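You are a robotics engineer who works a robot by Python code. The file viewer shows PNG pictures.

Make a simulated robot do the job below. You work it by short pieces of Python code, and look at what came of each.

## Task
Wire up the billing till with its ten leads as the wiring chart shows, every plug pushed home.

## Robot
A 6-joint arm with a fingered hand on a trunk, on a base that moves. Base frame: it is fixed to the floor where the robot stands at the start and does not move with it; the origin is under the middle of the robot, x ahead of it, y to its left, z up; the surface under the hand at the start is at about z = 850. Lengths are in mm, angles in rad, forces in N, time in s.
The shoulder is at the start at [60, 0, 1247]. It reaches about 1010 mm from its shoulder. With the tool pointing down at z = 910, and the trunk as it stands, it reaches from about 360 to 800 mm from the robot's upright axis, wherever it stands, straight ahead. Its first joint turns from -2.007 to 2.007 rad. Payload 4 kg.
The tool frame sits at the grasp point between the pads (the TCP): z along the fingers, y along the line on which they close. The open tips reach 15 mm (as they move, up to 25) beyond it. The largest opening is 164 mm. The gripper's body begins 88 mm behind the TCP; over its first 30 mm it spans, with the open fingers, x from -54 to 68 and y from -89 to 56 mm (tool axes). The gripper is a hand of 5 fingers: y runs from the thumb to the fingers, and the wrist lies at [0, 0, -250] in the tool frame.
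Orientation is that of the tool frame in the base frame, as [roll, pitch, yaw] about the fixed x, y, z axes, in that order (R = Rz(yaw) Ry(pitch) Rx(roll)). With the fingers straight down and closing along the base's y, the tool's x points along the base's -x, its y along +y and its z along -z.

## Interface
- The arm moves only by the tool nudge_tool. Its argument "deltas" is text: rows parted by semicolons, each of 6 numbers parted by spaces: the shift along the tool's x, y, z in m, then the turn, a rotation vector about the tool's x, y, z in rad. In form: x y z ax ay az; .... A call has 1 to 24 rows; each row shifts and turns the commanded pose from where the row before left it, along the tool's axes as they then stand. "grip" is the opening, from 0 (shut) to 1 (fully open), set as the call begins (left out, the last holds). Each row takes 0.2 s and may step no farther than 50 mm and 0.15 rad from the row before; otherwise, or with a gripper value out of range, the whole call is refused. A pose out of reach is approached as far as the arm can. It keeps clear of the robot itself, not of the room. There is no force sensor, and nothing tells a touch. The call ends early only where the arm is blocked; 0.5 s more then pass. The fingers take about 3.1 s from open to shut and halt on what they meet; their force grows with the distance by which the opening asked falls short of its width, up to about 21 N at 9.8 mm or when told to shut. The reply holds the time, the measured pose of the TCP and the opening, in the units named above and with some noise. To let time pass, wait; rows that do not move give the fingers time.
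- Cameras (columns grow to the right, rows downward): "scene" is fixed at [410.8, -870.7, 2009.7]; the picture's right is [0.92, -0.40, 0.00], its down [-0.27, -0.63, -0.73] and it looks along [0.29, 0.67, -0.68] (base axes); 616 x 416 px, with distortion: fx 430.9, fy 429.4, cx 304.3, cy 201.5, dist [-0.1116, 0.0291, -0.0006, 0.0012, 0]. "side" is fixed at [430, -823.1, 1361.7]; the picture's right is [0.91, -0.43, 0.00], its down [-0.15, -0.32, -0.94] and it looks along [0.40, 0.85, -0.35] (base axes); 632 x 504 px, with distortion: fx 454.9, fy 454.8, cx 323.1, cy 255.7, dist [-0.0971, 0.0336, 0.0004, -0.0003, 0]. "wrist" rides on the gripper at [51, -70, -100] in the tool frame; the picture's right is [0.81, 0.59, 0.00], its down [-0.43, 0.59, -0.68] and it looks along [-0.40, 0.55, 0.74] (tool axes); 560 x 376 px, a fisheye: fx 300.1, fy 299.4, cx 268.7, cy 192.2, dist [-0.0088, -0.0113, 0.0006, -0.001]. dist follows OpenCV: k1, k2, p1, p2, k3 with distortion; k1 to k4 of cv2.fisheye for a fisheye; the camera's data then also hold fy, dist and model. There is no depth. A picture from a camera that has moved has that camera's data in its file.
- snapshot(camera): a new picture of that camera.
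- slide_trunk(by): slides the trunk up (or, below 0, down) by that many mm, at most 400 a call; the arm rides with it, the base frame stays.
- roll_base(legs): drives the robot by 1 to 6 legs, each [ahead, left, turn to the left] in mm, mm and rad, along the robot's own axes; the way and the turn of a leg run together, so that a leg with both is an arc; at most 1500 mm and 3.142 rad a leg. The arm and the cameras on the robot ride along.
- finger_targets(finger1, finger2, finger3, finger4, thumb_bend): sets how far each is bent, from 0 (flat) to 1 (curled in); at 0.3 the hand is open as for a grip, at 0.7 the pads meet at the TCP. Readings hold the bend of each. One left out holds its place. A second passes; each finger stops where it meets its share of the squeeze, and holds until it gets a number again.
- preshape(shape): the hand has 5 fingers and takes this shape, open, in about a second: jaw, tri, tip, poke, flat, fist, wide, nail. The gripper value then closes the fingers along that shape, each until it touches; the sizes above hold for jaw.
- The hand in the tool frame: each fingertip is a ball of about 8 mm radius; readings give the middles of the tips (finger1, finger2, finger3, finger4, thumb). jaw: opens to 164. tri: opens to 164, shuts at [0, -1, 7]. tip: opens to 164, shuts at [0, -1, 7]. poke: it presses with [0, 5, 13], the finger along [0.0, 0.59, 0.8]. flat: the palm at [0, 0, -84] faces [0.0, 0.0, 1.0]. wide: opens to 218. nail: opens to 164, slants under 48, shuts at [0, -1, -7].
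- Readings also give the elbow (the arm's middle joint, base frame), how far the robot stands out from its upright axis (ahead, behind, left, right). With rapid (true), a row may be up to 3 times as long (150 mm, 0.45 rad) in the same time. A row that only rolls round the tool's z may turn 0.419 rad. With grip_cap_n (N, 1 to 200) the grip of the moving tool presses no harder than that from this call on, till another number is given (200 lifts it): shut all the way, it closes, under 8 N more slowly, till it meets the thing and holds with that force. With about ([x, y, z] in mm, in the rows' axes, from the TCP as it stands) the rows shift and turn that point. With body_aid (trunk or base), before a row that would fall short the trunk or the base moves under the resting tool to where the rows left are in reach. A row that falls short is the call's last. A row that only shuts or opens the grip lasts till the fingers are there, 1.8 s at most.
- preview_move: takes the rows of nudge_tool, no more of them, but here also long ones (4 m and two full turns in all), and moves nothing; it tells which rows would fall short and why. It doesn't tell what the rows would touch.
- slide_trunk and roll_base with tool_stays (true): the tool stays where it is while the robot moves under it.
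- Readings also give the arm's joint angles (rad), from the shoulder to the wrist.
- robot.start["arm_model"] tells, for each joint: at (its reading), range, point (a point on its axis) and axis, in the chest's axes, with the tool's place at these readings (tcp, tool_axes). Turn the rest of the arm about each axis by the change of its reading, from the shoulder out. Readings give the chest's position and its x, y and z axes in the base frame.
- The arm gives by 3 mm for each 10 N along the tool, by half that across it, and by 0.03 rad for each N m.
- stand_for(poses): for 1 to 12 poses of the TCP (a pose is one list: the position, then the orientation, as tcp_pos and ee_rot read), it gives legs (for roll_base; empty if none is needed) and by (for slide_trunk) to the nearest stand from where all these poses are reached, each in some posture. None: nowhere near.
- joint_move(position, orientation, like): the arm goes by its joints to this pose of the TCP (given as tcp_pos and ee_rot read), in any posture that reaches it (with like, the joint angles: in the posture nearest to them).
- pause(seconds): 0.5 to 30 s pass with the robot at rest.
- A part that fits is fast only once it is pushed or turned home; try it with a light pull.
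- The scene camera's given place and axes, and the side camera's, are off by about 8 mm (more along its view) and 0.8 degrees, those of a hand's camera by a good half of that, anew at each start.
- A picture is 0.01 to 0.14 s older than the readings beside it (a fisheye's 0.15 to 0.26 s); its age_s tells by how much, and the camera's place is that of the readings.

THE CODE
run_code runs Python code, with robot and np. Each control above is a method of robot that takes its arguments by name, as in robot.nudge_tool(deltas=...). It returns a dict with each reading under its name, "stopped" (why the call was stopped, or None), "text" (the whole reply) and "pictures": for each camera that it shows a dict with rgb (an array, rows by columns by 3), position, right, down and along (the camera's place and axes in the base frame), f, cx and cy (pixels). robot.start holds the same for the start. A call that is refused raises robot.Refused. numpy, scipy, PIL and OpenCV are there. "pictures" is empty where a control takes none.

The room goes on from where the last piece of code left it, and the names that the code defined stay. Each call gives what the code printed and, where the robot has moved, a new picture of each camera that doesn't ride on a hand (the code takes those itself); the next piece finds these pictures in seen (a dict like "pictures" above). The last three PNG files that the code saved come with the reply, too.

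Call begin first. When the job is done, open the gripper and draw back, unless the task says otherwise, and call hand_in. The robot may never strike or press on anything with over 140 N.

Request:
begin()

```text
The code runs in /workdir/runs/start0.
time: 0.0
tcp_pos: [492.1, 147.4, 1255.1]
ee_rot: [-3.139, -0.001, 3.141]
grip_width: 164.3
shape: jaw
bend: [0.3, 0.3, 0.3, 0.3, 0.3]
fingertips: [[84.3, -27.6, 7.7], [52.4, 72.7, 6.7], [-53.3, 73.2, 6.8], [-85.6, -28.3, 6.8], [0.1, -89.7, 6.4]]
joint angles: [-0.326, 0.058, 0.0, 1.834, 0.0, 1.25, -1.244]
elbow: [117.2, 18.6, 1598.4]
trunk travel left (down, up): [-775.0, 215.0]
robot x, y, heading: [-2.4, -1.4, -0.002]
stands out: [589.0, 308.0, 308.0, 308.0]
chest position: [1.3, 1.0, 1245.9]
chest axes: [[1.0, 0.0, -0.0009], [0.0, 1.0, -0.0013], [0.0009, 0.0013, 1.0]]
at 0 s; pictures: scene, side
```

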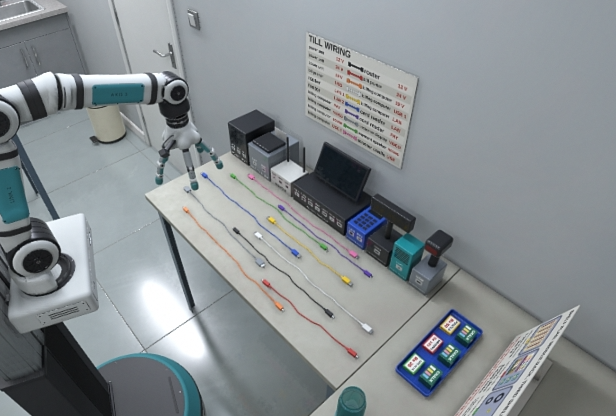

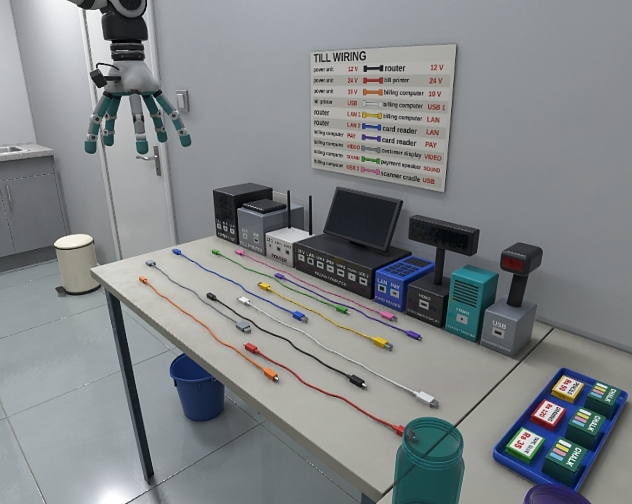

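```python
import numpy as np, cv2
from PIL import Image
s=robot.start
for k,v in s.items():
    if k not in('pictures','text'): print(k,v)
for n,p in s['pictures'].items():
    print(n,{k:v for k,v in p.items() if k!='rgb'})
w=robot.snapshot(camera='wrist')
print(w.keys()); print(w['text'])
p=w['pictures']['wrist']; print({k:v for k,v in p.items() if k!='rgb'})
Image.fromarray(p['rgb']).resize((1120,752),Image.LANCZOS).save('w.png')
im=s['pictures']['side']['rgb']
Image.fromarray(im[35:205,295:470]).resize((175*6,170*6),Image.LANCZOS).save('chart.png')
Image.fromarray(im[170:450,120:560]).resize((440*3,280*3),Image.LANCZOS).save('side.png')
```

```text
stopped None
time 0.0
tcp_pos [492.1, 147.4, 1255.1]
ee_rot [-3.139, -0.001, 3.141]
grip_width 164.3
shape jaw
bend [0.3, 0.3, 0.3, 0.3, 0.3]
fingertips [[84.3, -27.6, 7.7], [52.4, 72.7, 6.7], [-53.3, 73.2, 6.8], [-85.6, -28.3, 6.8], [0.1, -89.7, 6.4]]
joint angles [-0.326, 0.058, 0.0, 1.834, 0.0, 1.25, -1.244]
elbow [117.2, 18.6, 1598.4]
trunk travel left (down, up) [-775.0, 215.0]
robot x, y, heading [-2.4, -1.4, -0.002]
stands out [589.0, 308.0, 308.0, 308.0]
chest position [1.3, 1.0, 1245.9]
chest axes [[1.0, 0.0, -0.0009], [0.0, 1.0, -0.0013], [0.0009, 0.0013, 1.0]]
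arm_model {'at': [-0.32673, 0.05725, 0.0, 1.83469, 0.00035, 1.24948, -1.24425], 'range': [[-1.95477, 1.95477], [-0.31416, 2.70526], [0.0, 0.0], [0.03491, 2.56563], [-2.86234, 2.86234], [-1.41372, 1.41372], [-3.00197, 3.00197]], 'point': [[59.0, -1.5, -99.6], [58.9, -1.6, 0.4], [64.5, 0.2, 106.0], [114.5, 16.9, 350.4], [242.4, 60.3, 346.7], [489.5, 144.1, 260.3], [489.6, 144.2, 190.3]], 'axis': [[0.0009, 0.0013, -1.0], [-0.3209, 0.9471, 0.0009], [0.0, 0.0, 0.0], [-0.3209, 0.9471, 0.0009], [0.899, 0.3049, -0.3144], [-0.3208, 0.9471, 0.0012], [0.0009, 0.0016, -1.0]], 'slides': [False, False, False, False, False, False, False], 'tcp': [489.7, 144.5, 10.3], 'tool_axes': [[-1.0, -0.0001, -0.0009], [-0.0001, 1.0, 0.0016], [0.0009, 0.0016, -1.0]]}
scene {'position': array([ 410.8, -870.7, 2009.7]), 'right': array([ 0.9174, -0.3981,  0.    ]), 'down': array([-0.2715, -0.6257, -0.7313]), 'along': array([ 0.2911,  0.6708, -0.6821]), 'f': 430.9, 'cx': 304.3, 'cy': 201.5, 'fy': 429.4, 'dist': array([-0.1116,  0.0291, -0.0006,  0.0012,  0.    ]), 'model': 'radial', 'age_s': 0.015}
wrist {'position': array([ 440.2,   78.9, 1355.7]), 'right': array([-8.088e-01,  5.881e-01,  1.000e-04]), 'down': array([0.433 , 0.5954, 0.6768]), 'along': array([ 0.3979,  0.5474, -0.7362]), 'f': 300.1, 'cx': 268.7, 'cy': 192.2, 'fy': 299.4, 'dist': array([-0.0088, -0.0113,  0.0006, -0.001 ]), 'model': 'fisheye', 'age_s': 0.237}
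side {'position': array([ 430. , -823.1, 1361.7]), 'right': array([ 0.9051, -0.4252,  0.    ]), 'down': array([-0.1498, -0.3188, -0.9359]), 'along': array([ 0.398 ,  0.8471, -0.3523]), 'f': 454.9, 'cx': 323.1, 'cy': 255.7, 'fy': 454.8, 'dist': array([-0.0971,  0.0336,  0.0004, -0.0003,  0.    ]), 'model': 'radial', 'age_s': 0.031}
dict_keys(['stopped', 'text', 'taken', 'pictures'])
taken
{'position': array([ 440.2,   78.9, 1355.7]), 'right': array([-8.088e-01,  5.881e-01,  1.000e-04]), 'down': array([0.433 , 0.5954, 0.6768]), 'along': array([ 0.3979,  0.5474, -0.7362]), 'f': 300.1, 'cx': 268.7, 'cy': 192.2, 'fy': 299.4, 'dist': array([-0.0088, -0.0113,  0.0006, -0.001 ]), 'model': 'fisheye', 'age_s': 0.237}
at 0 s; pictures: w.png, chart.png, side.png
```

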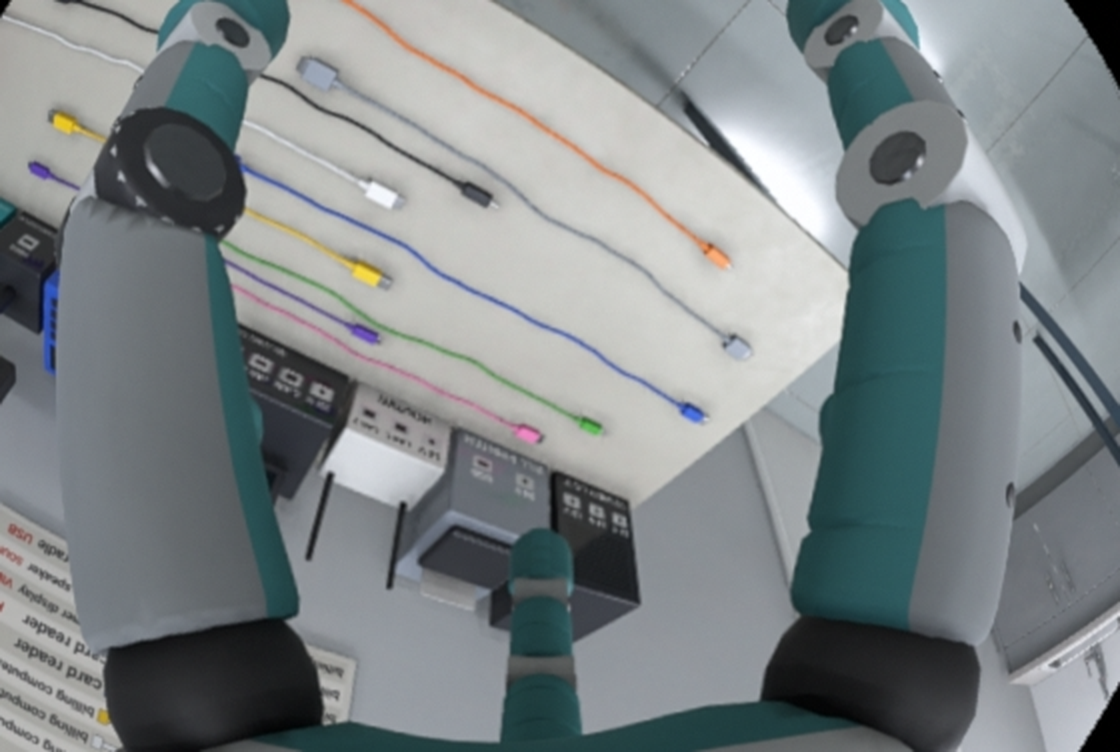

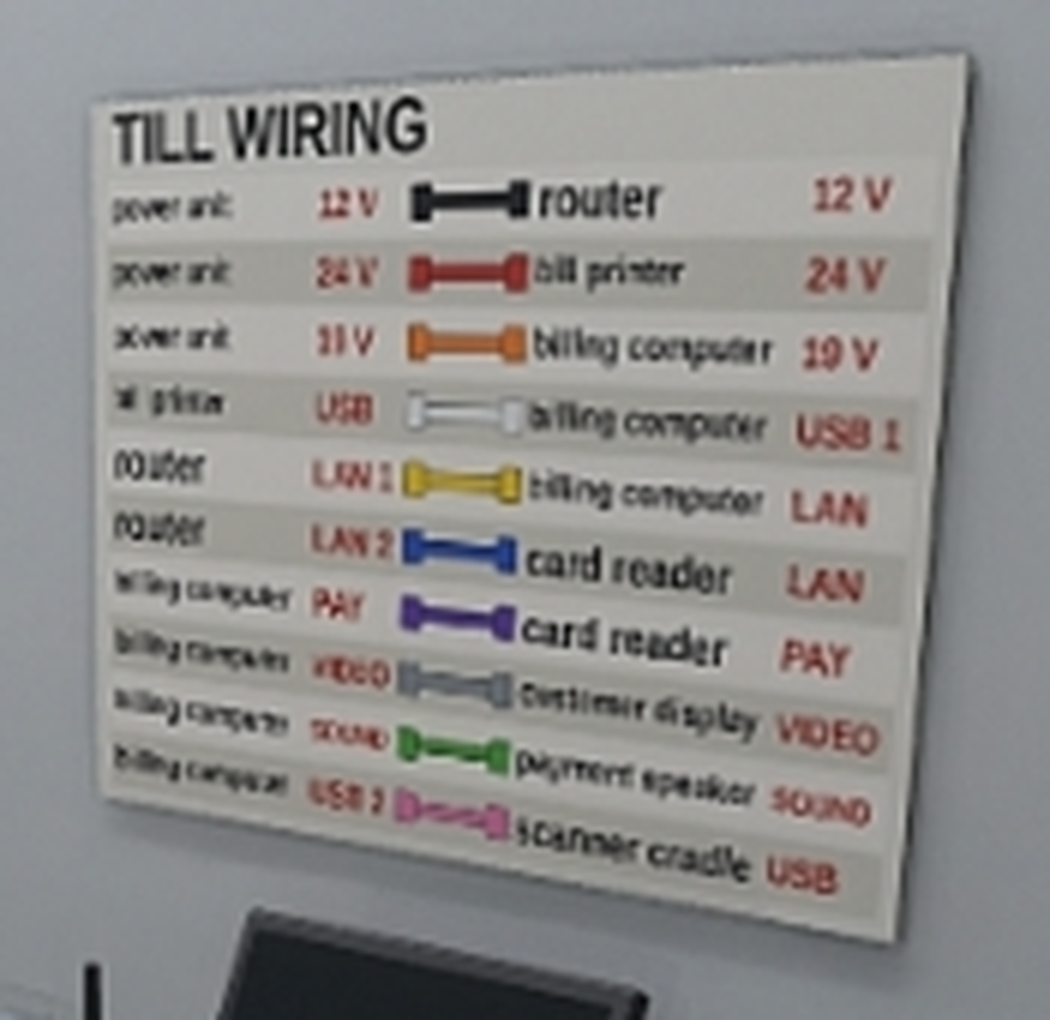

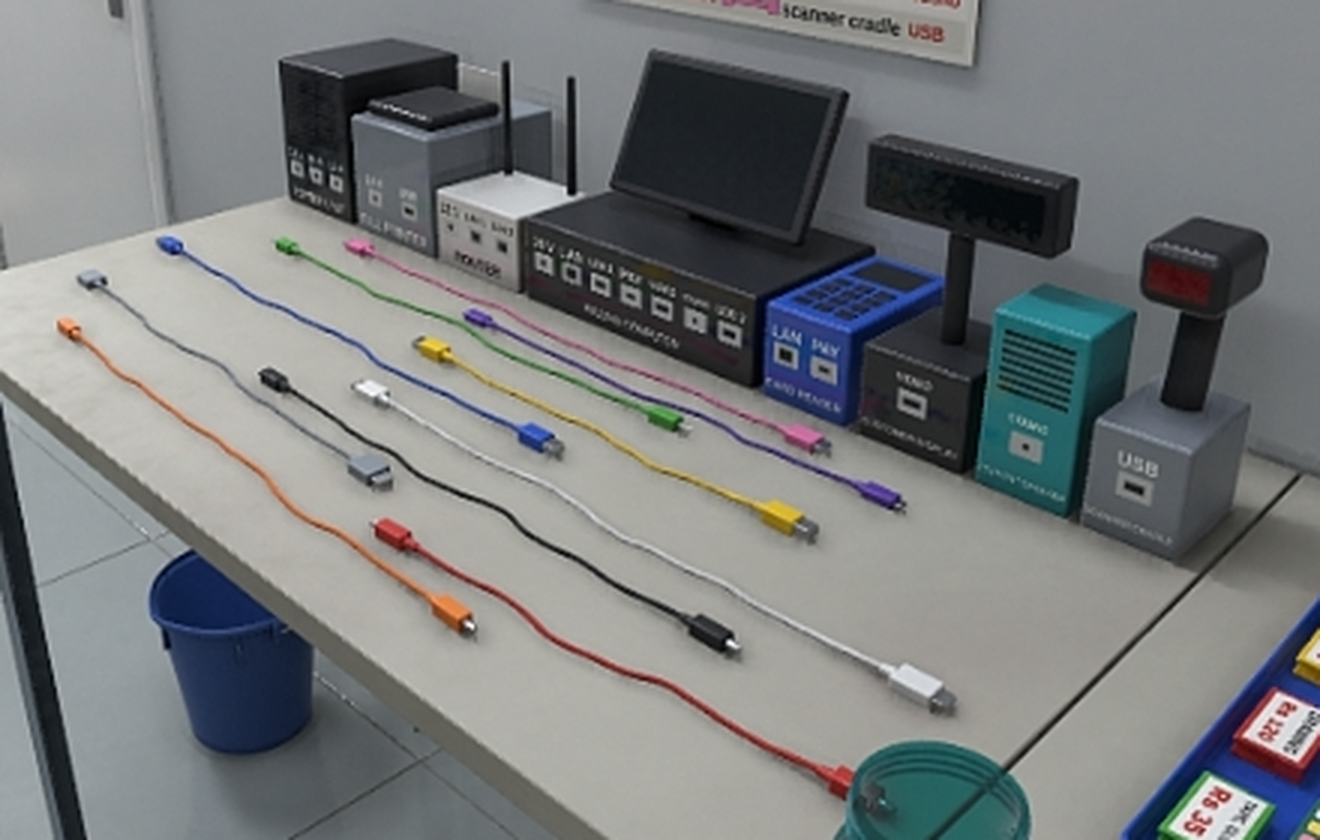

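```python
import time
lib = r'''
import numpy as np, cv2, time
from PIL import Image, ImageDraw
from scipy.spatial.transform import Rotation as Rot
np.set_printoptions(precision=2,suppress=True,linewidth=160)
def Kmat(p): return np.array([[p['f'],0,p['cx']],[0,p.get('fy',p['f']),p['cy']],[0,0,1.]])
def Rcam(p):
    R=np.array([p['right'],p['down'],p['along']],float).T
    u,s,vt=np.linalg.svd(R); return u@vt
def rays(p,uv):
    uv=np.array(uv,float).reshape(-1,1,2)
    if p['model']=='fisheye':
        K=Kmat(p); x=(uv[:,0,0]-K[0,2])/K[0,0]; y=(uv[:,0,1]-K[1,2])/K[1,1]
        td=np.hypot(x,y); k=p['dist']; t=td.copy()
        for i in range(12):
            t=td/(1+k[0]*t**2+k[1]*t**4+k[2]*t**6+k[3]*t**8)
        s=np.sin(t)/np.maximum(td,1e-9)
        d=np.stack([x*s,y*s,np.cos(t)],1)
    else:
        n=cv2.undistortPointsIter(uv,Kmat(p),np.array(p['dist'],float),None,None,(3,50,1e-9))[:,0]
        d=np.c_[n,np.ones(len(n))]; d/=np.linalg.norm(d,axis=1)[:,None]
    return d@Rcam(p).T
def proj(p,P):
    P=np.array(P,float).reshape(-1,3); c=(P-p['position'])@Rcam(p); K=Kmat(p); k=p['dist']
    if p['model']=='fisheye':
        r=np.hypot(c[:,0],c[:,1]); t=np.arctan2(r,c[:,2]); td=t*(1+k[0]*t**2+k[1]*t**4+k[2]*t**6+k[3]*t**8)
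        s=td/np.maximum(r,1e-9); x=c[:,0]*s; y=c[:,1]*s
    else:
        a=c[:,0]/c[:,2]; b=c[:,1]/c[:,2]; r2=a*a+b*b; f=1+k[0]*r2+k[1]*r2*r2+k[4]*r2**3
        x=a*f+2*k[2]*a*b+k[3]*(r2+2*a*a); y=b*f+k[2]*(r2+2*b*b)+2*k[3]*a*b
    return np.stack([K[0,0]*x+K[0,2],K[1,1]*y+K[1,2]],1)
def onplane(p,uv,val,ax=2):
    d=rays(p,uv); o=np.array(p['position']); t=(val-o[ax])/d[:,ax]; return o+d*t[:,None]
def tri(obs):
    A=np.zeros((3,3));b=np.zeros(3)
    for p,uv in obs:
        d=rays(p,uv)[0]; M=np.eye(3)-np.outer(d,d); A+=M; b+=M@p['position']
    X=np.linalg.solve(A,b)
    return X,[np.round(proj(p,X)[0]-uv,1) for p,uv in obs]
'''
open('lib1.py','w').write(lib); exec(lib)
S=s['pictures']['side']; C=s['pictures']['scene']
pairs={'tabL':((91,269),(145,194)),'orangeL':((142,279),(186,210)),'orangeR':((271,374),(279,306)),'blueL':((176,252),(204,175)),'purpleR':((413,335),(367,273)),'whiteR':((425,398),(366,328)),'redL':((251,348),(266,284)),
'scan_bl':((481,345),(409,283)),'scan_br':((513,356),(426,296)),'pu_tl':((213,189),(228,122)),'usbscan':((498,332),(420,281))}
for k,(a,b) in pairs.items(): print(k,*tri([(S,a),(C,b)]))
Image.fromarray(C['rgb'][90:400,130:500]).resize((370*3,310*3),Image.LANCZOS).save('scene.png')
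```

```text
tabL [327.52 543.93 871.28] [array([ 0., -0.]), array([-0.,  0.])]
orangeL [460.34 370.92 884.2 ] [array([ 0.5, -0.1]), array([-0.3,  0.1])]
orangeR [ 637.01 -156.63  871.97] [array([-0.8,  0.1]), array([ 0.5, -0. ])]
blueL [574.61 550.48 882.97] [array([ 0.2, -0. ]), array([-0.1,  0. ])]
purpleR [ 948.17 -155.91  875.04] [array([-1.1, -0.2]), array([0.7, 0.2])]
whiteR [ 844.81 -334.86  875.36] [array([-1.5, -0.3]), array([0.8, 0.2])]
redL [627.34 -66.17 877.93] [array([-0.7,  0.1]), array([ 0.4, -0.1])]
scan_bl [1054.52 -244.73  871.16] [array([-0.9, -0.2]), array([0.5, 0.2])]
scan_br [1069.99 -314.66  880.88] [array([-0.7, -0.2]), array([0.4, 0.2])]
pu_tl [ 723.93  643.72 1047.24] [array([ 0.3, -0. ]), array([-0.2,  0. ])]
usbscan [1065.62 -274.67  913.69] [array([-0.1, -0. ]), array([0.1, 0. ])]
at 0 s; pictures: scene.png
```

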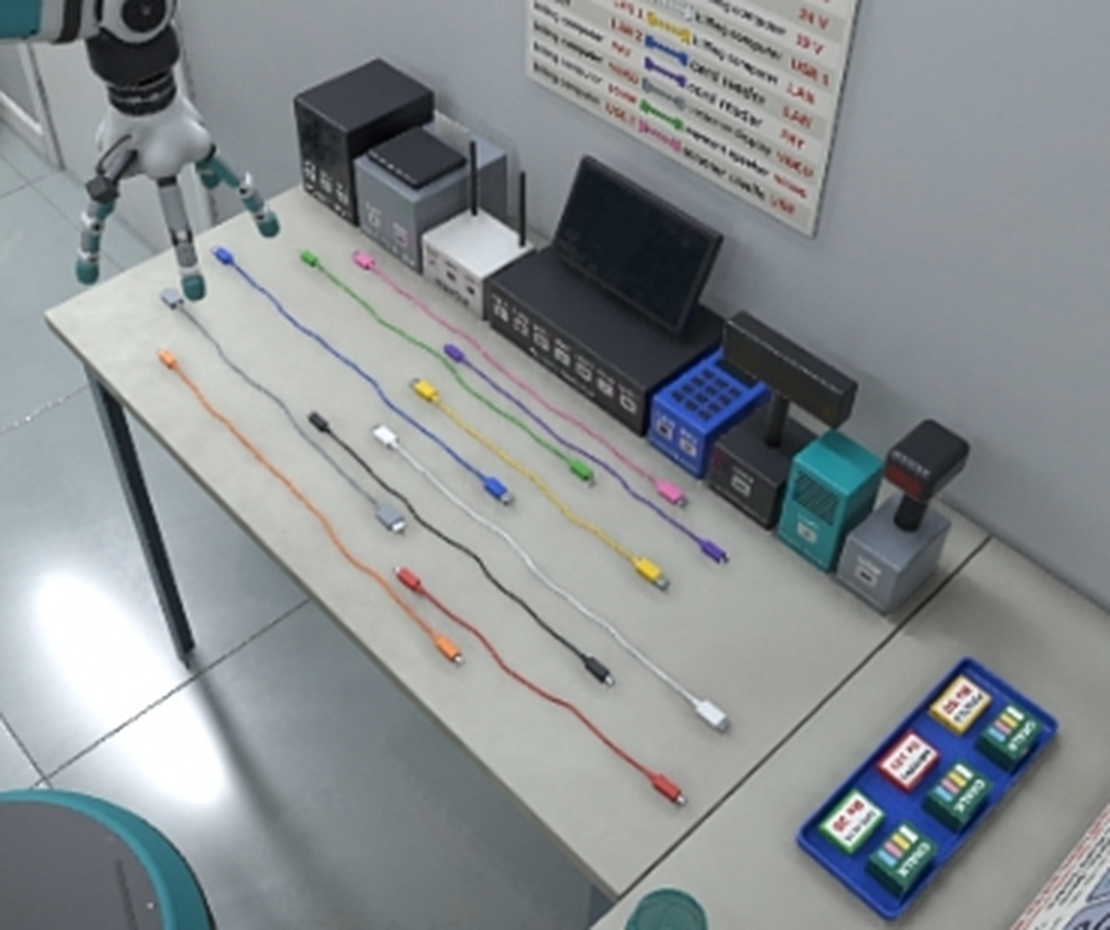

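```python
def show(r,keys=('time','tcp_pos','ee_rot','grip_width','bend','fingertips','stopped')):
    print({k:r.get(k) for k in keys})
Z='0 0 0 0 0 0'
def snap(c='wrist'): return robot.snapshot(camera=c)['pictures'][c]
tiles=[]
for sh in ['tri','tip','nail']:
    r=robot.preshape(shape=sh); print(sh); show(r)
    for g in [0.3,0.15,0.08]:
        r=robot.nudge_tool(deltas=';'.join([Z]*3),grip=g); show(r,('time','tcp_pos','ee_rot','grip_width','bend','fingertips'))
    robot.pause(seconds=0.5)
    a=snap('wrist')['rgb']; b=snap('side')['rgb'][0:188,40:220]
    tiles.append(np.hstack([a,cv2.resize(b,(360,376),interpolation=cv2.INTER_CUBIC)]))
Image.fromarray(np.vstack(tiles)).save('shapes.png')
print(r['text']); print(r['pictures'].keys())
```

```text
tri
{'time': 0.9, 'tcp_pos': [492.4, 147.6, 1255.2], 'ee_rot': [-3.139, -0.003, 3.141], 'grip_width': 164.3, 'bend': [0.08, 0.3, 0.3, 0.08, 0.21], 'fingertips': [[110.3, -35.9, -10.0], [52.4, 72.7, 6.7], [-53.3, 73.2, 6.8], [-109.9, -35.8, -9.0], [0.1, -89.7, 6.4]], 'stopped': None}
{'time': 4.9, 'tcp_pos': [490.0, 146.9, 1256.9], 'ee_rot': [-3.139, -0.003, 3.141], 'grip_width': 49.4, 'bend': [0.0, 0.58, 0.58, 0.0, 0.58], 'fingertips': [[111.6, -35.8, -9.2], [18.8, 25.3, 6.0], [-17.8, 26.5, 6.3], [-110.3, -36.2, -8.9], [-0.5, -31.7, 6.4]]}
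{'time': 6.5, 'tcp_pos': [490.1, 147.0, 1256.8], 'ee_rot': [-3.139, -0.003, 3.141], 'grip_width': 23.4, 'bend': [0.0, 0.64, 0.64, 0.0, 0.64], 'fingertips': [[111.6, -35.8, -9.2], [11.8, 16.2, 7.5], [-12.1, 15.5, 6.3], [-110.3, -36.2, -8.9], [0.6, -20.2, 6.7]]}
{'time': 8.2, 'tcp_pos': [490.1, 147.0, 1256.8], 'ee_rot': [-3.139, -0.003, 3.141], 'grip_width': 11.7, 'bend': [0.0, 0.67, 0.67, 0.0, 0.67], 'fingertips': [[113.0, -37.1, -11.0], [7.8, 10.4, 7.6], [-7.9, 10.6, 6.9], [-112.6, -36.2, -9.9], [0.5, -14.3, 7.4]]}
tip
{'time': 9.6, 'tcp_pos': [490.1, 147.0, 1256.8], 'ee_rot': [-3.139, -0.003, 3.141], 'grip_width': 156.6, 'bend': [0.0, 0.32, 0.32, 0.0, 0.32], 'fingertips': [[113.0, -37.1, -11.0], [49.9, 68.9, 8.3], [-50.4, 69.0, 9.3], [-113.3, -37.0, -10.8], [-0.5, -88.8, 7.2]], 'stopped': None}
{'time': 13.0, 'tcp_pos': [490.1, 146.9, 1256.8], 'ee_rot': [-3.139, -0.003, 3.141], 'grip_width': 48.1, 'bend': [0.0, 0.58, 0.58, 0.0, 0.58], 'fingertips': [[113.0, -37.1, -11.0], [18.2, 26.4, 5.9], [-18.7, 26.0, 6.0], [-112.0, -35.8, -10.2], [0.5, -32.3, 6.6]]}
{'time': 14.8, 'tcp_pos': [490.1, 147.0, 1256.8], 'ee_rot': [-3.139, -0.003, 3.141], 'grip_width': 23.1, 'bend': [0.0, 0.64, 0.64, 0.0, 0.64], 'fingertips': [[113.0, -37.1, -11.0], [11.8, 17.1, 6.7], [-11.6, 16.8, 6.3], [-110.3, -36.3, -8.4], [0.1, -20.9, 7.3]]}
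{'time': 16.6, 'tcp_pos': [490.1, 147.0, 1256.8], 'ee_rot': [-3.139, -0.003, 3.141], 'grip_width': 12.0, 'bend': [0.08, 0.67, 0.67, 0.0, 0.67], 'fingertips': [[108.3, -35.0, -7.2], [7.6, 10.9, 5.8], [-7.5, 11.0, 5.9], [-111.0, -36.4, -10.3], [-0.4, -14.5, 6.4]]}
nail
{'time': 18.0, 'tcp_pos': [490.1, 146.9, 1256.8], 'ee_rot': [-3.139, -0.003, 3.141], 'grip_width': 154.6, 'bend': [0.06, 0.31, 0.31, 0.0, 0.32], 'fingertips': [[109.7, -35.2, -7.1], [51.0, 71.0, 7.9], [-51.6, 70.4, 8.4], [-111.8, -35.6, -10.0], [-0.3, -87.0, 7.8]], 'stopped': None}
{'time': 21.1, 'tcp_pos': [490.1, 146.9, 1256.8], 'ee_rot': [-3.139, -0.003, 3.141], 'grip_width': 49.3, 'bend': [0.0, 0.62, 0.62, 0.0, 0.51], 'fingertips': [[112.8, -36.5, -11.1], [18.8, 26.4, -7.2], [-19.3, 26.3, -7.2], [-113.6, -36.1, -10.8], [0.3, -33.2, -6.6]]}
{'time': 23.0, 'tcp_pos': [490.1, 147.0, 1256.8], 'ee_rot': [-3.139, -0.003, 3.141], 'grip_width': 25.5, 'bend': [0.0, 0.7, 0.7, 0.0, 0.58], 'fingertips': [[111.8, -36.7, -9.4], [12.6, 15.8, -8.1], [-12.0, 16.2, -7.7], [-112.1, -35.6, -10.1], [-0.1, -20.2, -7.3]]}
{'time': 24.7, 'tcp_pos': [490.1, 147.0, 1256.8], 'ee_rot': [-3.139, -0.003, 3.141], 'grip_width': 13.4, 'bend': [0.07, 0.73, 0.73, 0.0, 0.61], 'fingertips': [[108.9, -35.1, -6.9], [8.4, 10.9, -8.2], [-7.9, 10.5, -7.5], [-112.8, -37.1, -10.9], [0.7, -14.5, -7.9]]}
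time: 24.7
tcp_pos: [490.1, 147.0, 1256.8]
ee_rot: [-3.139, -0.003, 3.141]
grip_width: 13.4
shape: nail
bend: [0.07, 0.73, 0.73, 0.0, 0.61]
fingertips: [[108.9, -35.1, -6.9], [8.4, 10.9, -8.2], [-7.9, 10.5, -7.5], [-112.8, -37.1, -10.9], [0.7, -14.5, -7.9]]
joint angles: [-0.325, 0.052, 0.0, 1.838, 0.0, 1.253, -1.246]
elbow: [114.2, 17.6, 1595.4]
joints allow a turn about the tool's z of: [4.189, -1.745]
trunk travel left (down, up): [-775.0, 215.0]
robot x, y, heading: [-2.4, -1.4, -0.002]
stands out: [617.0, 308.0, 308.0, 308.0]
chest position: [1.3, 1.0, 1245.9]
chest axes: [[1.0, 0.0, -0.0009], [0.0, 1.0, -0.0013], [0.0009, 0.0013, 1.0]]
dict_keys([])
at 25 s; pictures: scene, side, shapes.png
```

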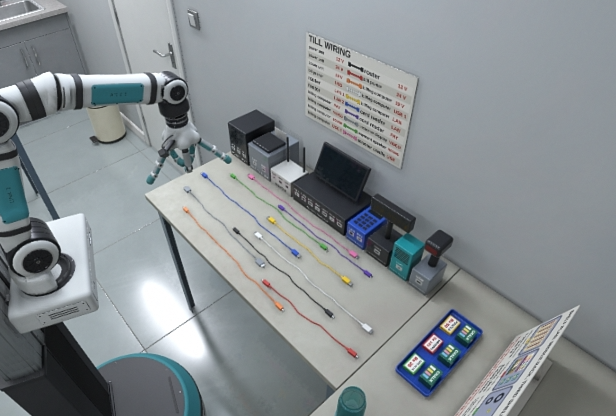

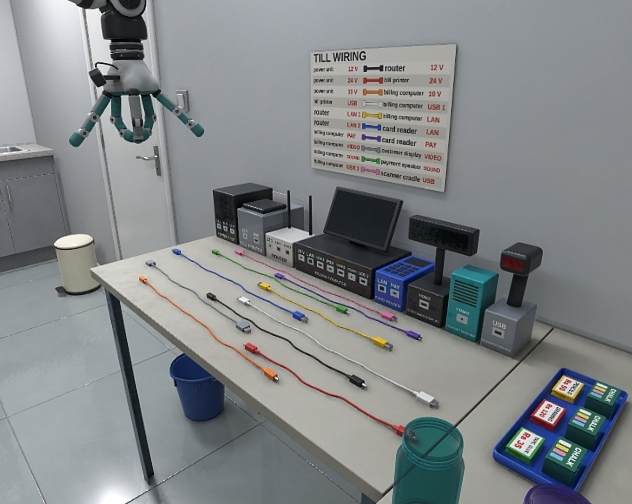

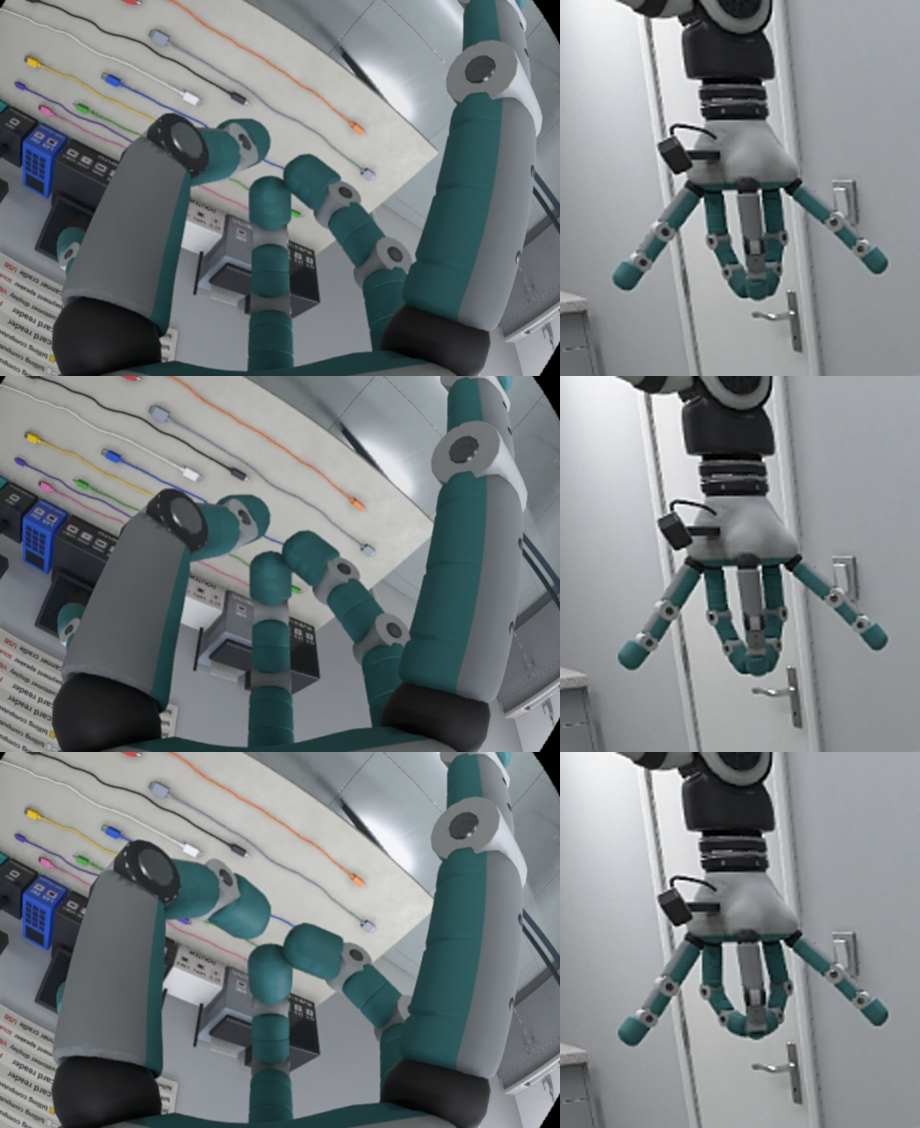

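```python
tiles=[]
def tile():
    robot.pause(seconds=0.5)
    a=snap('wrist')['rgb']; b=snap('side')['rgb'][0:188,40:220]
    return np.hstack([a,cv2.resize(b,(360,376),interpolation=cv2.INTER_CUBIC)])
K=('time','grip_width','shape','bend','fingertips','stopped')
r=robot.preshape(shape='tri'); show(r,K)
for v in [0.4,0.6,0.8,0.9,1.0]:
    r=robot.finger_targets(finger1=v,finger4=v); show(r,K)
r=robot.pause(seconds=2); show(r,K)
tiles.append(tile())
for v in [0.5,0.6,0.65]:
    r=robot.finger_targets(finger2=v,finger3=v,thumb_bend=v); r=robot.pause(seconds=1); show(r,K)
tiles.append(tile())
r=robot.finger_targets(finger2=.3,finger3=.3,thumb_bend=.3);r=robot.pause(seconds=2)
r=robot.preshape(shape='poke');r=robot.pause(seconds=2); show(r,K)
tiles.append(tile())
Image.fromarray(np.vstack(tiles)).save('shapes.png')
```

```text
{'time': 26.1, 'grip_width': 155.4, 'shape': 'tri', 'bend': [0.09, 0.32, 0.32, 0.0, 0.32], 'fingertips': [[108.2, -34.8, -7.5], [49.6, 68.9, 8.6], [-49.6, 69.3, 8.6], [-112.8, -37.1, -10.9], [-0.5, -87.8, 7.5]], 'stopped': None}
{'time': 27.5, 'grip_width': 99.5, 'shape': 'fingers', 'bend': [0.19, 0.3, 0.3, 0.3, 0.18], 'fingertips': [[98.6, -32.4, 1.1], [52.8, 73.6, 6.9], [-52.8, 72.8, 6.8], [-85.3, -27.8, 5.9], [-0.5, -89.6, 7.1]], 'stopped': None}
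{'time': 28.8, 'grip_width': 78.1, 'shape': 'fingers', 'bend': [0.42, 0.3, 0.3, 0.5, 0.31], 'fingertips': [[58.7, -19.2, 13.9], [52.8, 73.6, 6.9], [-52.8, 72.8, 6.8], [-45.1, -14.9, 11.4], [-0.5, -89.6, 7.1]], 'stopped': None}
{'time': 30.1, 'grip_width': 72.0, 'shape': 'fingers', 'bend': [0.67, 0.3, 0.3, 0.72, 0.32], 'fingertips': [[15.0, -4.8, 5.4], [52.8, 73.6, 6.9], [-52.8, 72.8, 6.8], [-7.9, -1.7, 0.0], [-0.1, -91.3, 6.2]], 'stopped': None}
{'time': 31.1, 'grip_width': 75.6, 'shape': 'fingers', 'bend': [0.72, 0.3, 0.3, 0.75, 0.32], 'fingertips': [[8.1, 0.7, 1.1], [52.8, 73.6, 6.9], [-52.8, 72.8, 6.8], [-2.7, 2.0, -2.4], [-0.1, -91.3, 6.2]], 'stopped': None}
{'time': 32.0, 'grip_width': 75.7, 'shape': 'fingers', 'bend': [0.72, 0.3, 0.3, 0.76, 0.32], 'fingertips': [[8.1, 0.7, 1.1], [52.8, 73.6, 6.9], [-52.8, 72.8, 6.8], [-2.1, 2.1, -3.5], [-0.1, -91.3, 6.2]], 'stopped': None}
{'time': 34.0, 'grip_width': 75.7, 'shape': 'fingers', 'bend': [0.72, 0.3, 0.3, 0.76, 0.32], 'fingertips': [[8.1, 0.7, 1.1], [52.8, 73.6, 6.9], [-52.8, 72.8, 6.8], [-2.1, 2.1, -3.5], [-0.1, -91.3, 6.2]], 'stopped': None}
{'time': 36.8, 'grip_width': 34.8, 'shape': 'fingers', 'bend': [0.72, 0.48, 0.48, 0.76, 0.5], 'fingertips': [[8.1, 0.7, 1.1], [31.1, 42.5, 7.6], [-31.6, 42.3, 7.9], [-2.1, 2.1, -3.5], [-0.7, -48.7, 7.4]], 'stopped': None}
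{'time': 39.0, 'grip_width': 15.3, 'shape': 'fingers', 'bend': [0.72, 0.6, 0.6, 0.76, 0.6], 'fingertips': [[8.1, 0.7, 1.1], [16.6, 22.9, 6.8], [-17.1, 23.5, 6.6], [-2.1, 2.1, -3.5], [0.0, -29.2, 5.4]], 'stopped': None}
{'time': 40.9, 'grip_width': 5.9, 'shape': 'fingers', 'bend': [0.72, 0.65, 0.65, 0.76, 0.65], 'fingertips': [[8.1, 0.7, 1.1], [10.8, 15.2, 7.0], [-10.3, 15.4, 6.5], [-2.1, 2.1, -3.5], [-0.4, -18.5, 6.9]], 'stopped': None}
{'time': 48.3, 'grip_width': 0.1, 'shape': 'poke', 'bend': [0.75, 0.75, 0.75, 0.76, 0.84], 'fingertips': [[25.6, -8.0, -31.9], [15.8, 21.2, -31.4], [-17.0, 21.6, -31.8], [-26.5, -8.4, -32.1], [-0.2, -0.8, 6.1]], 'stopped': None}
at 49 s; pictures: scene, side, shapes.png
```

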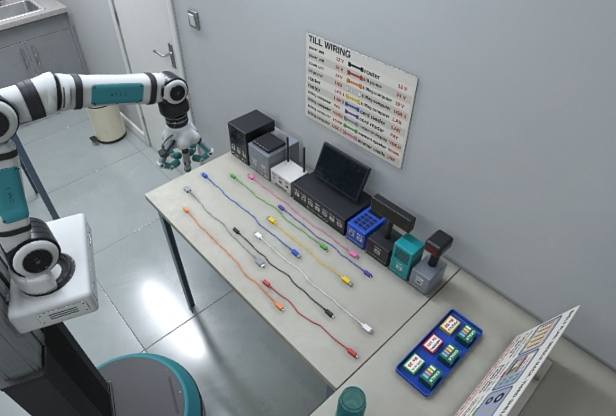

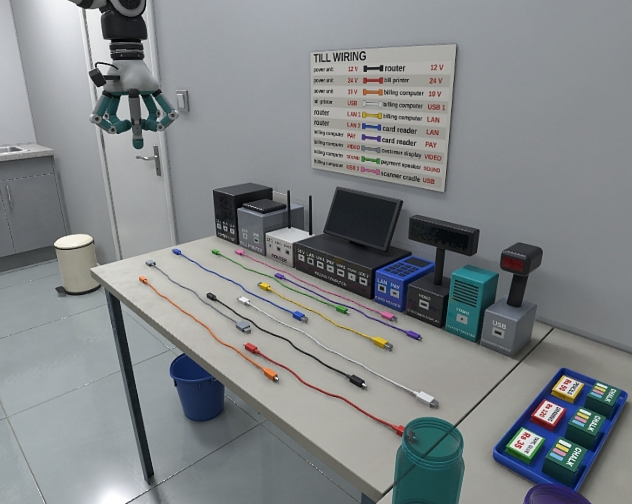

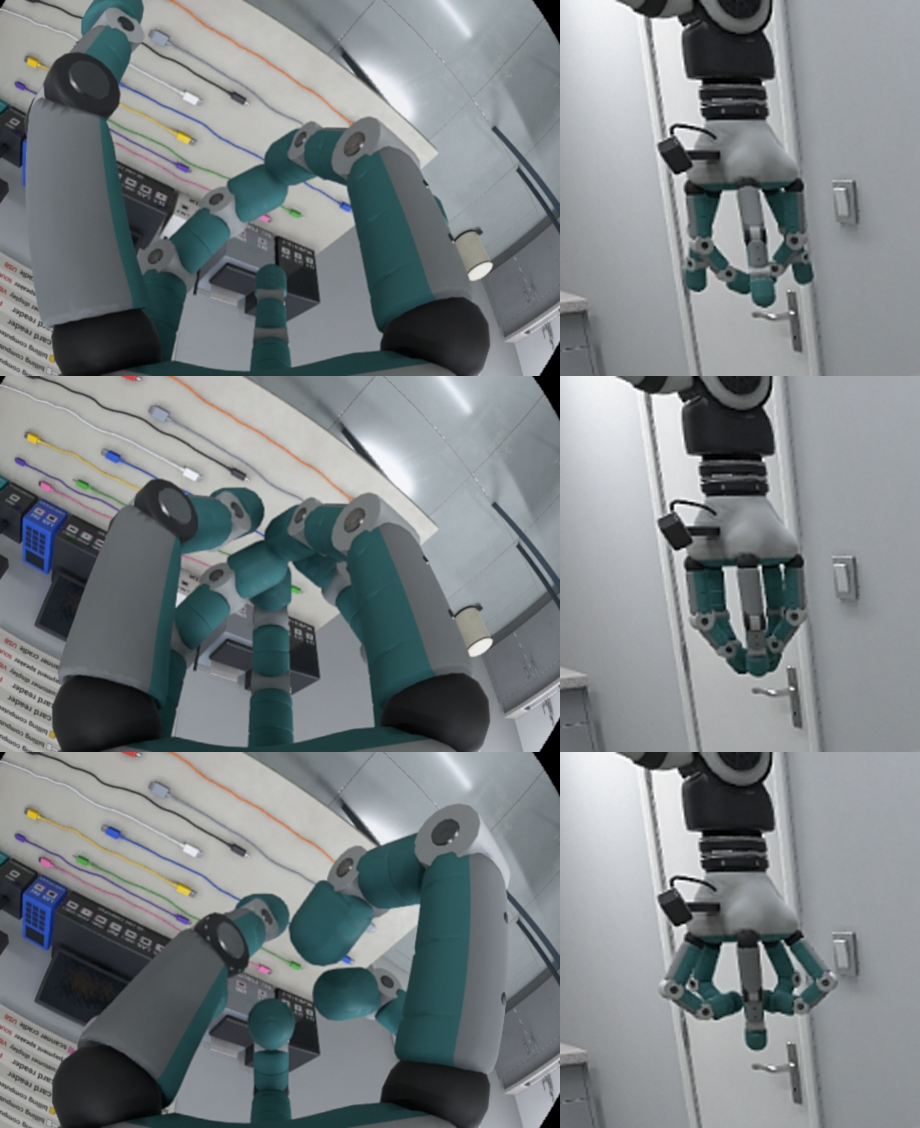

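```python
tiles=[]
r=robot.finger_targets(finger2=.5,finger3=.5,thumb_bend=.5); r=robot.pause(seconds=2); show(r,K)
r=robot.finger_targets(finger2=.63,finger3=.63,thumb_bend=.63); r=robot.pause(seconds=1); show(r,K)
tiles.append(tile())
r=robot.preshape(shape='fist');r=robot.pause(seconds=2); show(r,K)
tiles.append(tile())
r=robot.finger_targets(finger2=.5,finger3=.5,thumb_bend=.5); r=robot.pause(seconds=2); show(r,K)
r=robot.finger_targets(finger2=.63,finger3=.63,thumb_bend=.63); r=robot.pause(seconds=1); show(r,K)
tiles.append(tile())
Image.fromarray(np.vstack(tiles)).save('shapes.png')
```

```text
{'time': 52.0, 'grip_width': 46.6, 'shape': 'fingers', 'bend': [0.75, 0.57, 0.57, 0.76, 0.5], 'fingertips': [[25.6, -8.0, -31.9], [21.5, 31.0, -1.1], [-22.7, 30.8, -0.2], [-26.5, -8.4, -32.1], [0.0, -49.5, 6.4]], 'stopped': None}
{'time': 54.3, 'grip_width': 33.6, 'shape': 'fingers', 'bend': [0.75, 0.63, 0.63, 0.76, 0.63], 'fingertips': [[25.6, -8.0, -31.9], [12.8, 18.1, 7.6], [-13.7, 18.0, 7.3], [-26.5, -8.4, -32.1], [-0.3, -23.4, 6.3]], 'stopped': None}
{'time': 58.4, 'grip_width': 0.0, 'shape': 'fist', 'bend': [0.82, 0.82, 0.81, 0.8, 1.0], 'fingertips': [[-11.0, -16.1, -16.8], [6.5, -13.5, -17.3], [8.6, 5.3, -16.1], [2.3, -0.5, -15.0], [0.1, 17.1, -34.3]], 'stopped': None}
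{'time': 62.2, 'grip_width': 25.9, 'shape': 'fingers', 'bend': [0.86, 0.5, 0.79, 0.85, 1.0], 'fingertips': [[-16.5, -11.5, -23.4], [28.3, 39.3, 7.3], [7.6, 17.7, -23.2], [4.0, 7.3, -22.2], [-0.5, 21.6, -41.1]], 'stopped': None}
{'time': 64.4, 'grip_width': 26.1, 'shape': 'fingers', 'bend': [0.86, 0.63, 0.79, 0.84, 1.0], 'fingertips': [[-15.3, -11.2, -22.4], [13.8, 19.2, 6.7], [8.6, 16.9, -22.1], [4.9, 7.2, -19.7], [0.2, 23.7, -35.2]], 'stopped': None}
at 65 s; pictures: scene, side, shapes.png
```

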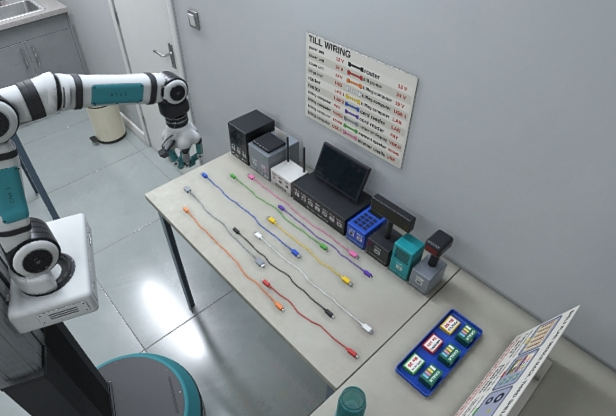

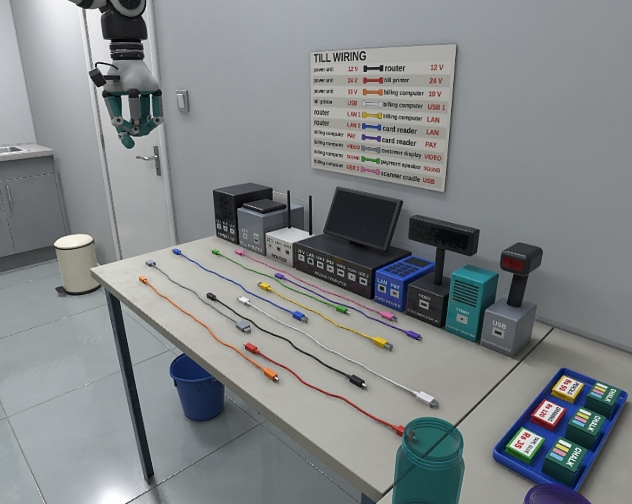

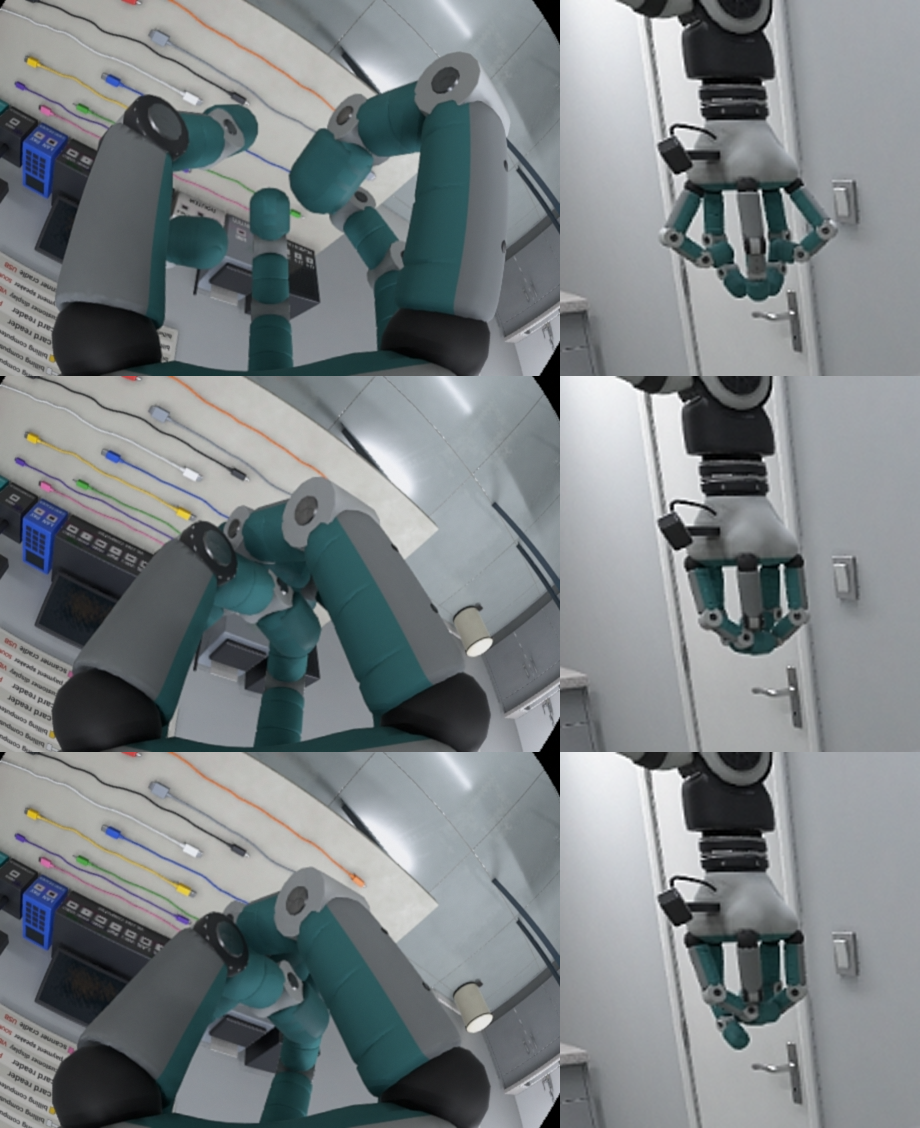

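```python
r=robot.preshape(shape='jaw');r=robot.pause(seconds=3); show(r,K)
r=robot.nudge_tool(deltas=Z,grip=1.0); show(r,K)
Image.fromarray(tile()).save('shapes.png')
```

```text
{'time': 68.8, 'grip_width': 163.7, 'shape': 'jaw', 'bend': [0.3, 0.3, 0.3, 0.3, 0.3], 'fingertips': [[85.1, -27.7, 5.6], [53.5, 72.1, 6.7], [-51.9, 73.2, 6.9], [-86.1, -28.2, 5.8], [-0.3, -91.6, 6.9]], 'stopped': None}
{'time': 69.0, 'grip_width': 163.7, 'shape': 'jaw', 'bend': [0.3, 0.3, 0.3, 0.3, 0.3], 'fingertips': [[85.1, -27.7, 5.6], [53.5, 72.1, 6.7], [-51.9, 73.2, 6.9], [-86.1, -28.2, 5.8], [-0.3, -91.6, 6.9]], 'stopped': None}
at 70 s; pictures: scene, side, shapes.png
```

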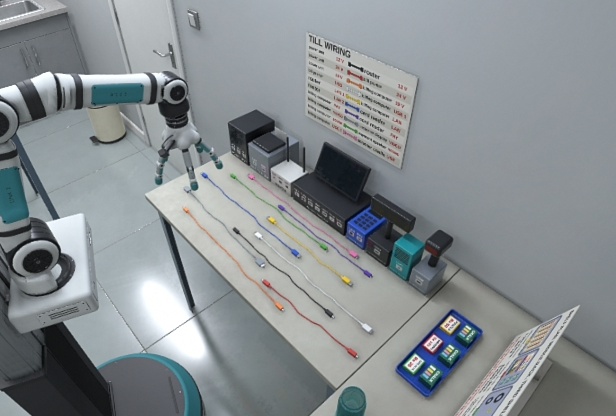

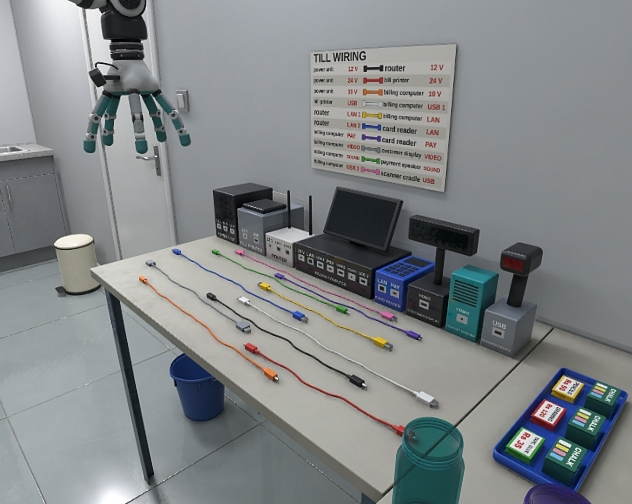

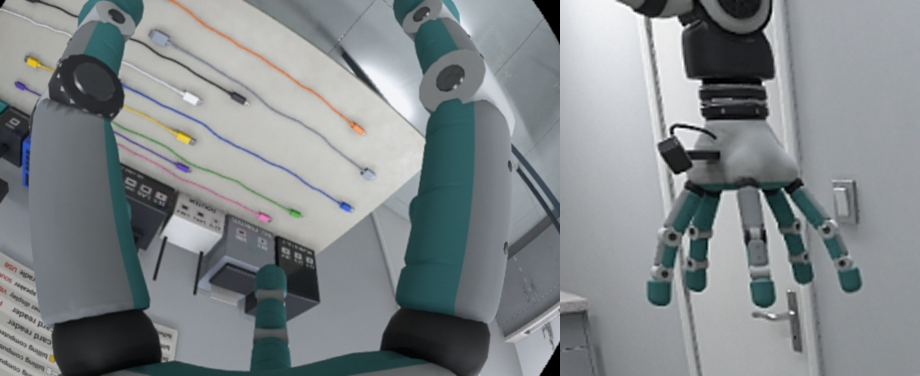

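```python
lib2=r'''
TH=0.352
def Rz(t): return Rot.from_euler('z',t).as_matrix()
def Ry(t): return Rot.from_euler('y',t).as_matrix()
def Rx(t): return Rot.from_euler('x',t).as_matrix()
def T2B(v): return np.array(v,float)@Rz(TH).T
def B2T(v): return np.array(v,float)@Rz(TH)
Z='0 0 0 0 0 0'
ST={}
def upd(r):
    ST['r']=r; ST['p']=B2T(r['tcp_pos']); ST['R']=Rz(-TH)@Rot.from_euler('xyz',r['ee_rot']).as_matrix()
    if r.get('stopped'): print('STOPPED:',r['stopped'])
    return r
def camT(p):
    q=dict(p)
    for k in ('position','right','down','along'): q[k]=B2T(p[k])
    return q
def snap(c='wrist'):
    q=camT(robot.snapshot(camera=c)['pictures'][c]); q['tcp']=ST['p'].copy(); q['Rt']=ST['R'].copy(); q['tips']=np.array(ST['r']['fingertips']); return q
def wait(t=0.5): return upd(robot.pause(seconds=t))
def rows_between(p0,R0,p1,R1,step=40,astep=0.13,nmin=1):
    rv=Rot.from_matrix(R0.T@R1).as_rotvec()
    n=max(nmin,int(np.ceil(np.linalg.norm(p1-p0)/step)),int(np.ceil(np.linalg.norm(rv)/astep)))
    rows=[]
    for i in range(n):
        Ri=R0@Rot.from_rotvec(rv*i/n).as_matrix()
        rows.append(np.r_[Ri.T@(p1-p0)/n/1000,rv/n])
    return rows
def fmt(rows): return ';'.join(' '.join('%.6f'%x for x in r) for r in rows)
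def send(rows,**kw):
    for i in range(0,len(rows),24):
        r=upd(robot.nudge_tool(deltas=fmt(rows[i:i+24]),**kw))
        if r.get('stopped'): break
    return r
def goto(p,R=None,step=40,astep=0.13,fix=0,**kw):
    p=np.array(p,float); R=ST['R'] if R is None else R
    r=send(rows_between(ST['p'],ST['R'],p,R,step,astep),**kw)
    for i in range(fix):
        if r.get('stopped'): break
        if np.linalg.norm(ST['p']-p)<0.25 and Rot.from_matrix(ST['R'].T@R).magnitude()<0.004: break
        r=send(rows_between(ST['p'],ST['R'],p,R,step,astep),**kw)
    e=np.linalg.norm(ST['p']-p); ea=Rot.from_matrix(ST['R'].T@R).magnitude()
    if e>4 or ea>0.03: print('goto off by',e,ea, r['text'][:300])
    return r
def rel(d,step=40,**kw):
    return send(rows_between(ST['p'],ST['R'],ST['p']+np.array(d,float),ST['R'],step),**kw)
def prev(p,R,p0=None,R0=None):
    rows=rows_between(ST['p'],ST['R'],np.array(p,float),R,step=400,astep=0.5)
    return robot.preview_move(deltas=fmt(rows))['text']
def base_T():
    x,y,h=ST['r']['robot x, y, heading']; v=B2T([x,y,0]); return np.array([v[0],v[1],h-TH])
def drive(a,b,h=0,**kw):
    c=base_T(); d=Rz(-c[2])[:2,:2]@(np.array([a,b])-c[:2]); dh=h-c[2]
    if abs(dh)<0.02: legs=[[float(d[0]),float(d[1]),0.]]
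    else: legs=[[float(d[0]),float(d[1]),0.],[0.,0.,float(dh)]]
    return upd(robot.roll_base(legs=legs,**kw))
RD=np.diag([-1.,1,-1])
def stat():
    r=ST['r']; print('t',r['time'],'p',ST['p'],'z',ST['R'][:,2],'y',ST['R'][:,1],'q',r['joint angles'],'base',base_T(),'chest',r['chest position'][2])
def virt(p,pos_look,up=(0,0,1),f=900,size=(900,600)):
    # pinhole view from the same centre, looking at pos_look
    z=np.array(pos_look,float)-p['position']; z/=np.linalg.norm(z); x=np.cross(z,np.array(up,float)); x/=np.linalg.norm(x); y=np.cross(z,x)
    u,v=np.meshgrid(np.arange(size[0])-size[0]/2,np.arange(size[1])-size[1]/2)
    P=p['position']+(u[...,None]*x+v[...,None]*y)/f+z
    m=proj(p,P.reshape(-1,3)).reshape(size[1],size[0],2).astype(np.float32)
    img=cv2.remap(p['rgb'],m[...,0],m[...,1],cv2.INTER_CUBIC)
    return dict(rgb=img,position=p['position'],right=x,down=y,along=z,f=f,fy=f,cx=size[0]/2,cy=size[1]/2,dist=np.zeros(5),model='radial')
def ortho(p,o,ex,ey,w,h,s):
    # plane picture: pixel (u,v) -> o+ex*u/s+ey*v/s
    u,v=np.meshgrid(np.arange(int(w*s))/s,np.arange(int(h*s))/s)
    P=np.array(o,float)+u[...,None]*np.array(ex,float)+v[...,None]*np.array(ey,float)
    m=proj(p,P.reshape(-1,3)).reshape(u.shape+(2,)).astype(np.float32)
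    return cv2.remap(p['rgb'],m[...,0],m[...,1],cv2.INTER_CUBIC)
def save(img,name): Image.fromarray(np.ascontiguousarray(img)).save(name)
'''
open('lib2.py','w').write(lib2); exec(lib2)
wait(); stat()
S=camT(S); C=camT(C)
for k,(a,b) in pairs.items(): print(k,tri([(S,a),(C,b)])[0])
print(onplane(C,[(336,388),(310,415),(145,194),(460,268),(397,370),(425,396)],868))
print('bottle top',tri([(S,(434,437)),(C,(352,396))]))
print('bucket',onplane(S,[(203,415)],0), 'leg',onplane(S,[(150,482)],0))
```

```text
t 70.0 p [ 510.73  -30.99 1256.8 ] z [-0. -0. -1.] y [ 0.35  0.94 -0.  ] q [-0.325, 0.052, 0.0, 1.838, 0.0, 1.253, -1.246] base [-2.74 -0.49 -0.35] chest 1245.9
tabL [494.98 397.66 871.28]
orangeL [560.   189.47 884.2 ]
orangeR [ 543.95 -366.66  871.97]
blueL [729.17 318.62 882.97]
purpleR [ 836.28 -473.25  875.04]
whiteR [ 677.56 -605.6   875.36]
redL [ 566.06 -278.4   877.93]
scan_bl [ 905.48 -593.29  871.16]
scan_br [ 895.89 -664.28  880.88]
pu_tl [ 901.48  354.66 1047.24]
usbscan [ 905.58 -625.23  913.69]
[[ 482.06 -666.02  868.  ]
 [ 380.95 -669.71  868.  ]
 [ 496.17  401.56  868.  ]
 [1082.33 -675.09  868.  ]
 [ 640.94 -748.82  868.  ]
 [ 635.58 -848.24  868.  ]]
bottle top (array([ 433.26, -754.42, 1049.01]), [array([-4.8, -1.2]), array([2. , 0.7])])
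bucket [[889.07 589.49   0.  ]] leg [[543.69 402.01   0.  ]]
at 70 s; pictures: scene, side
```

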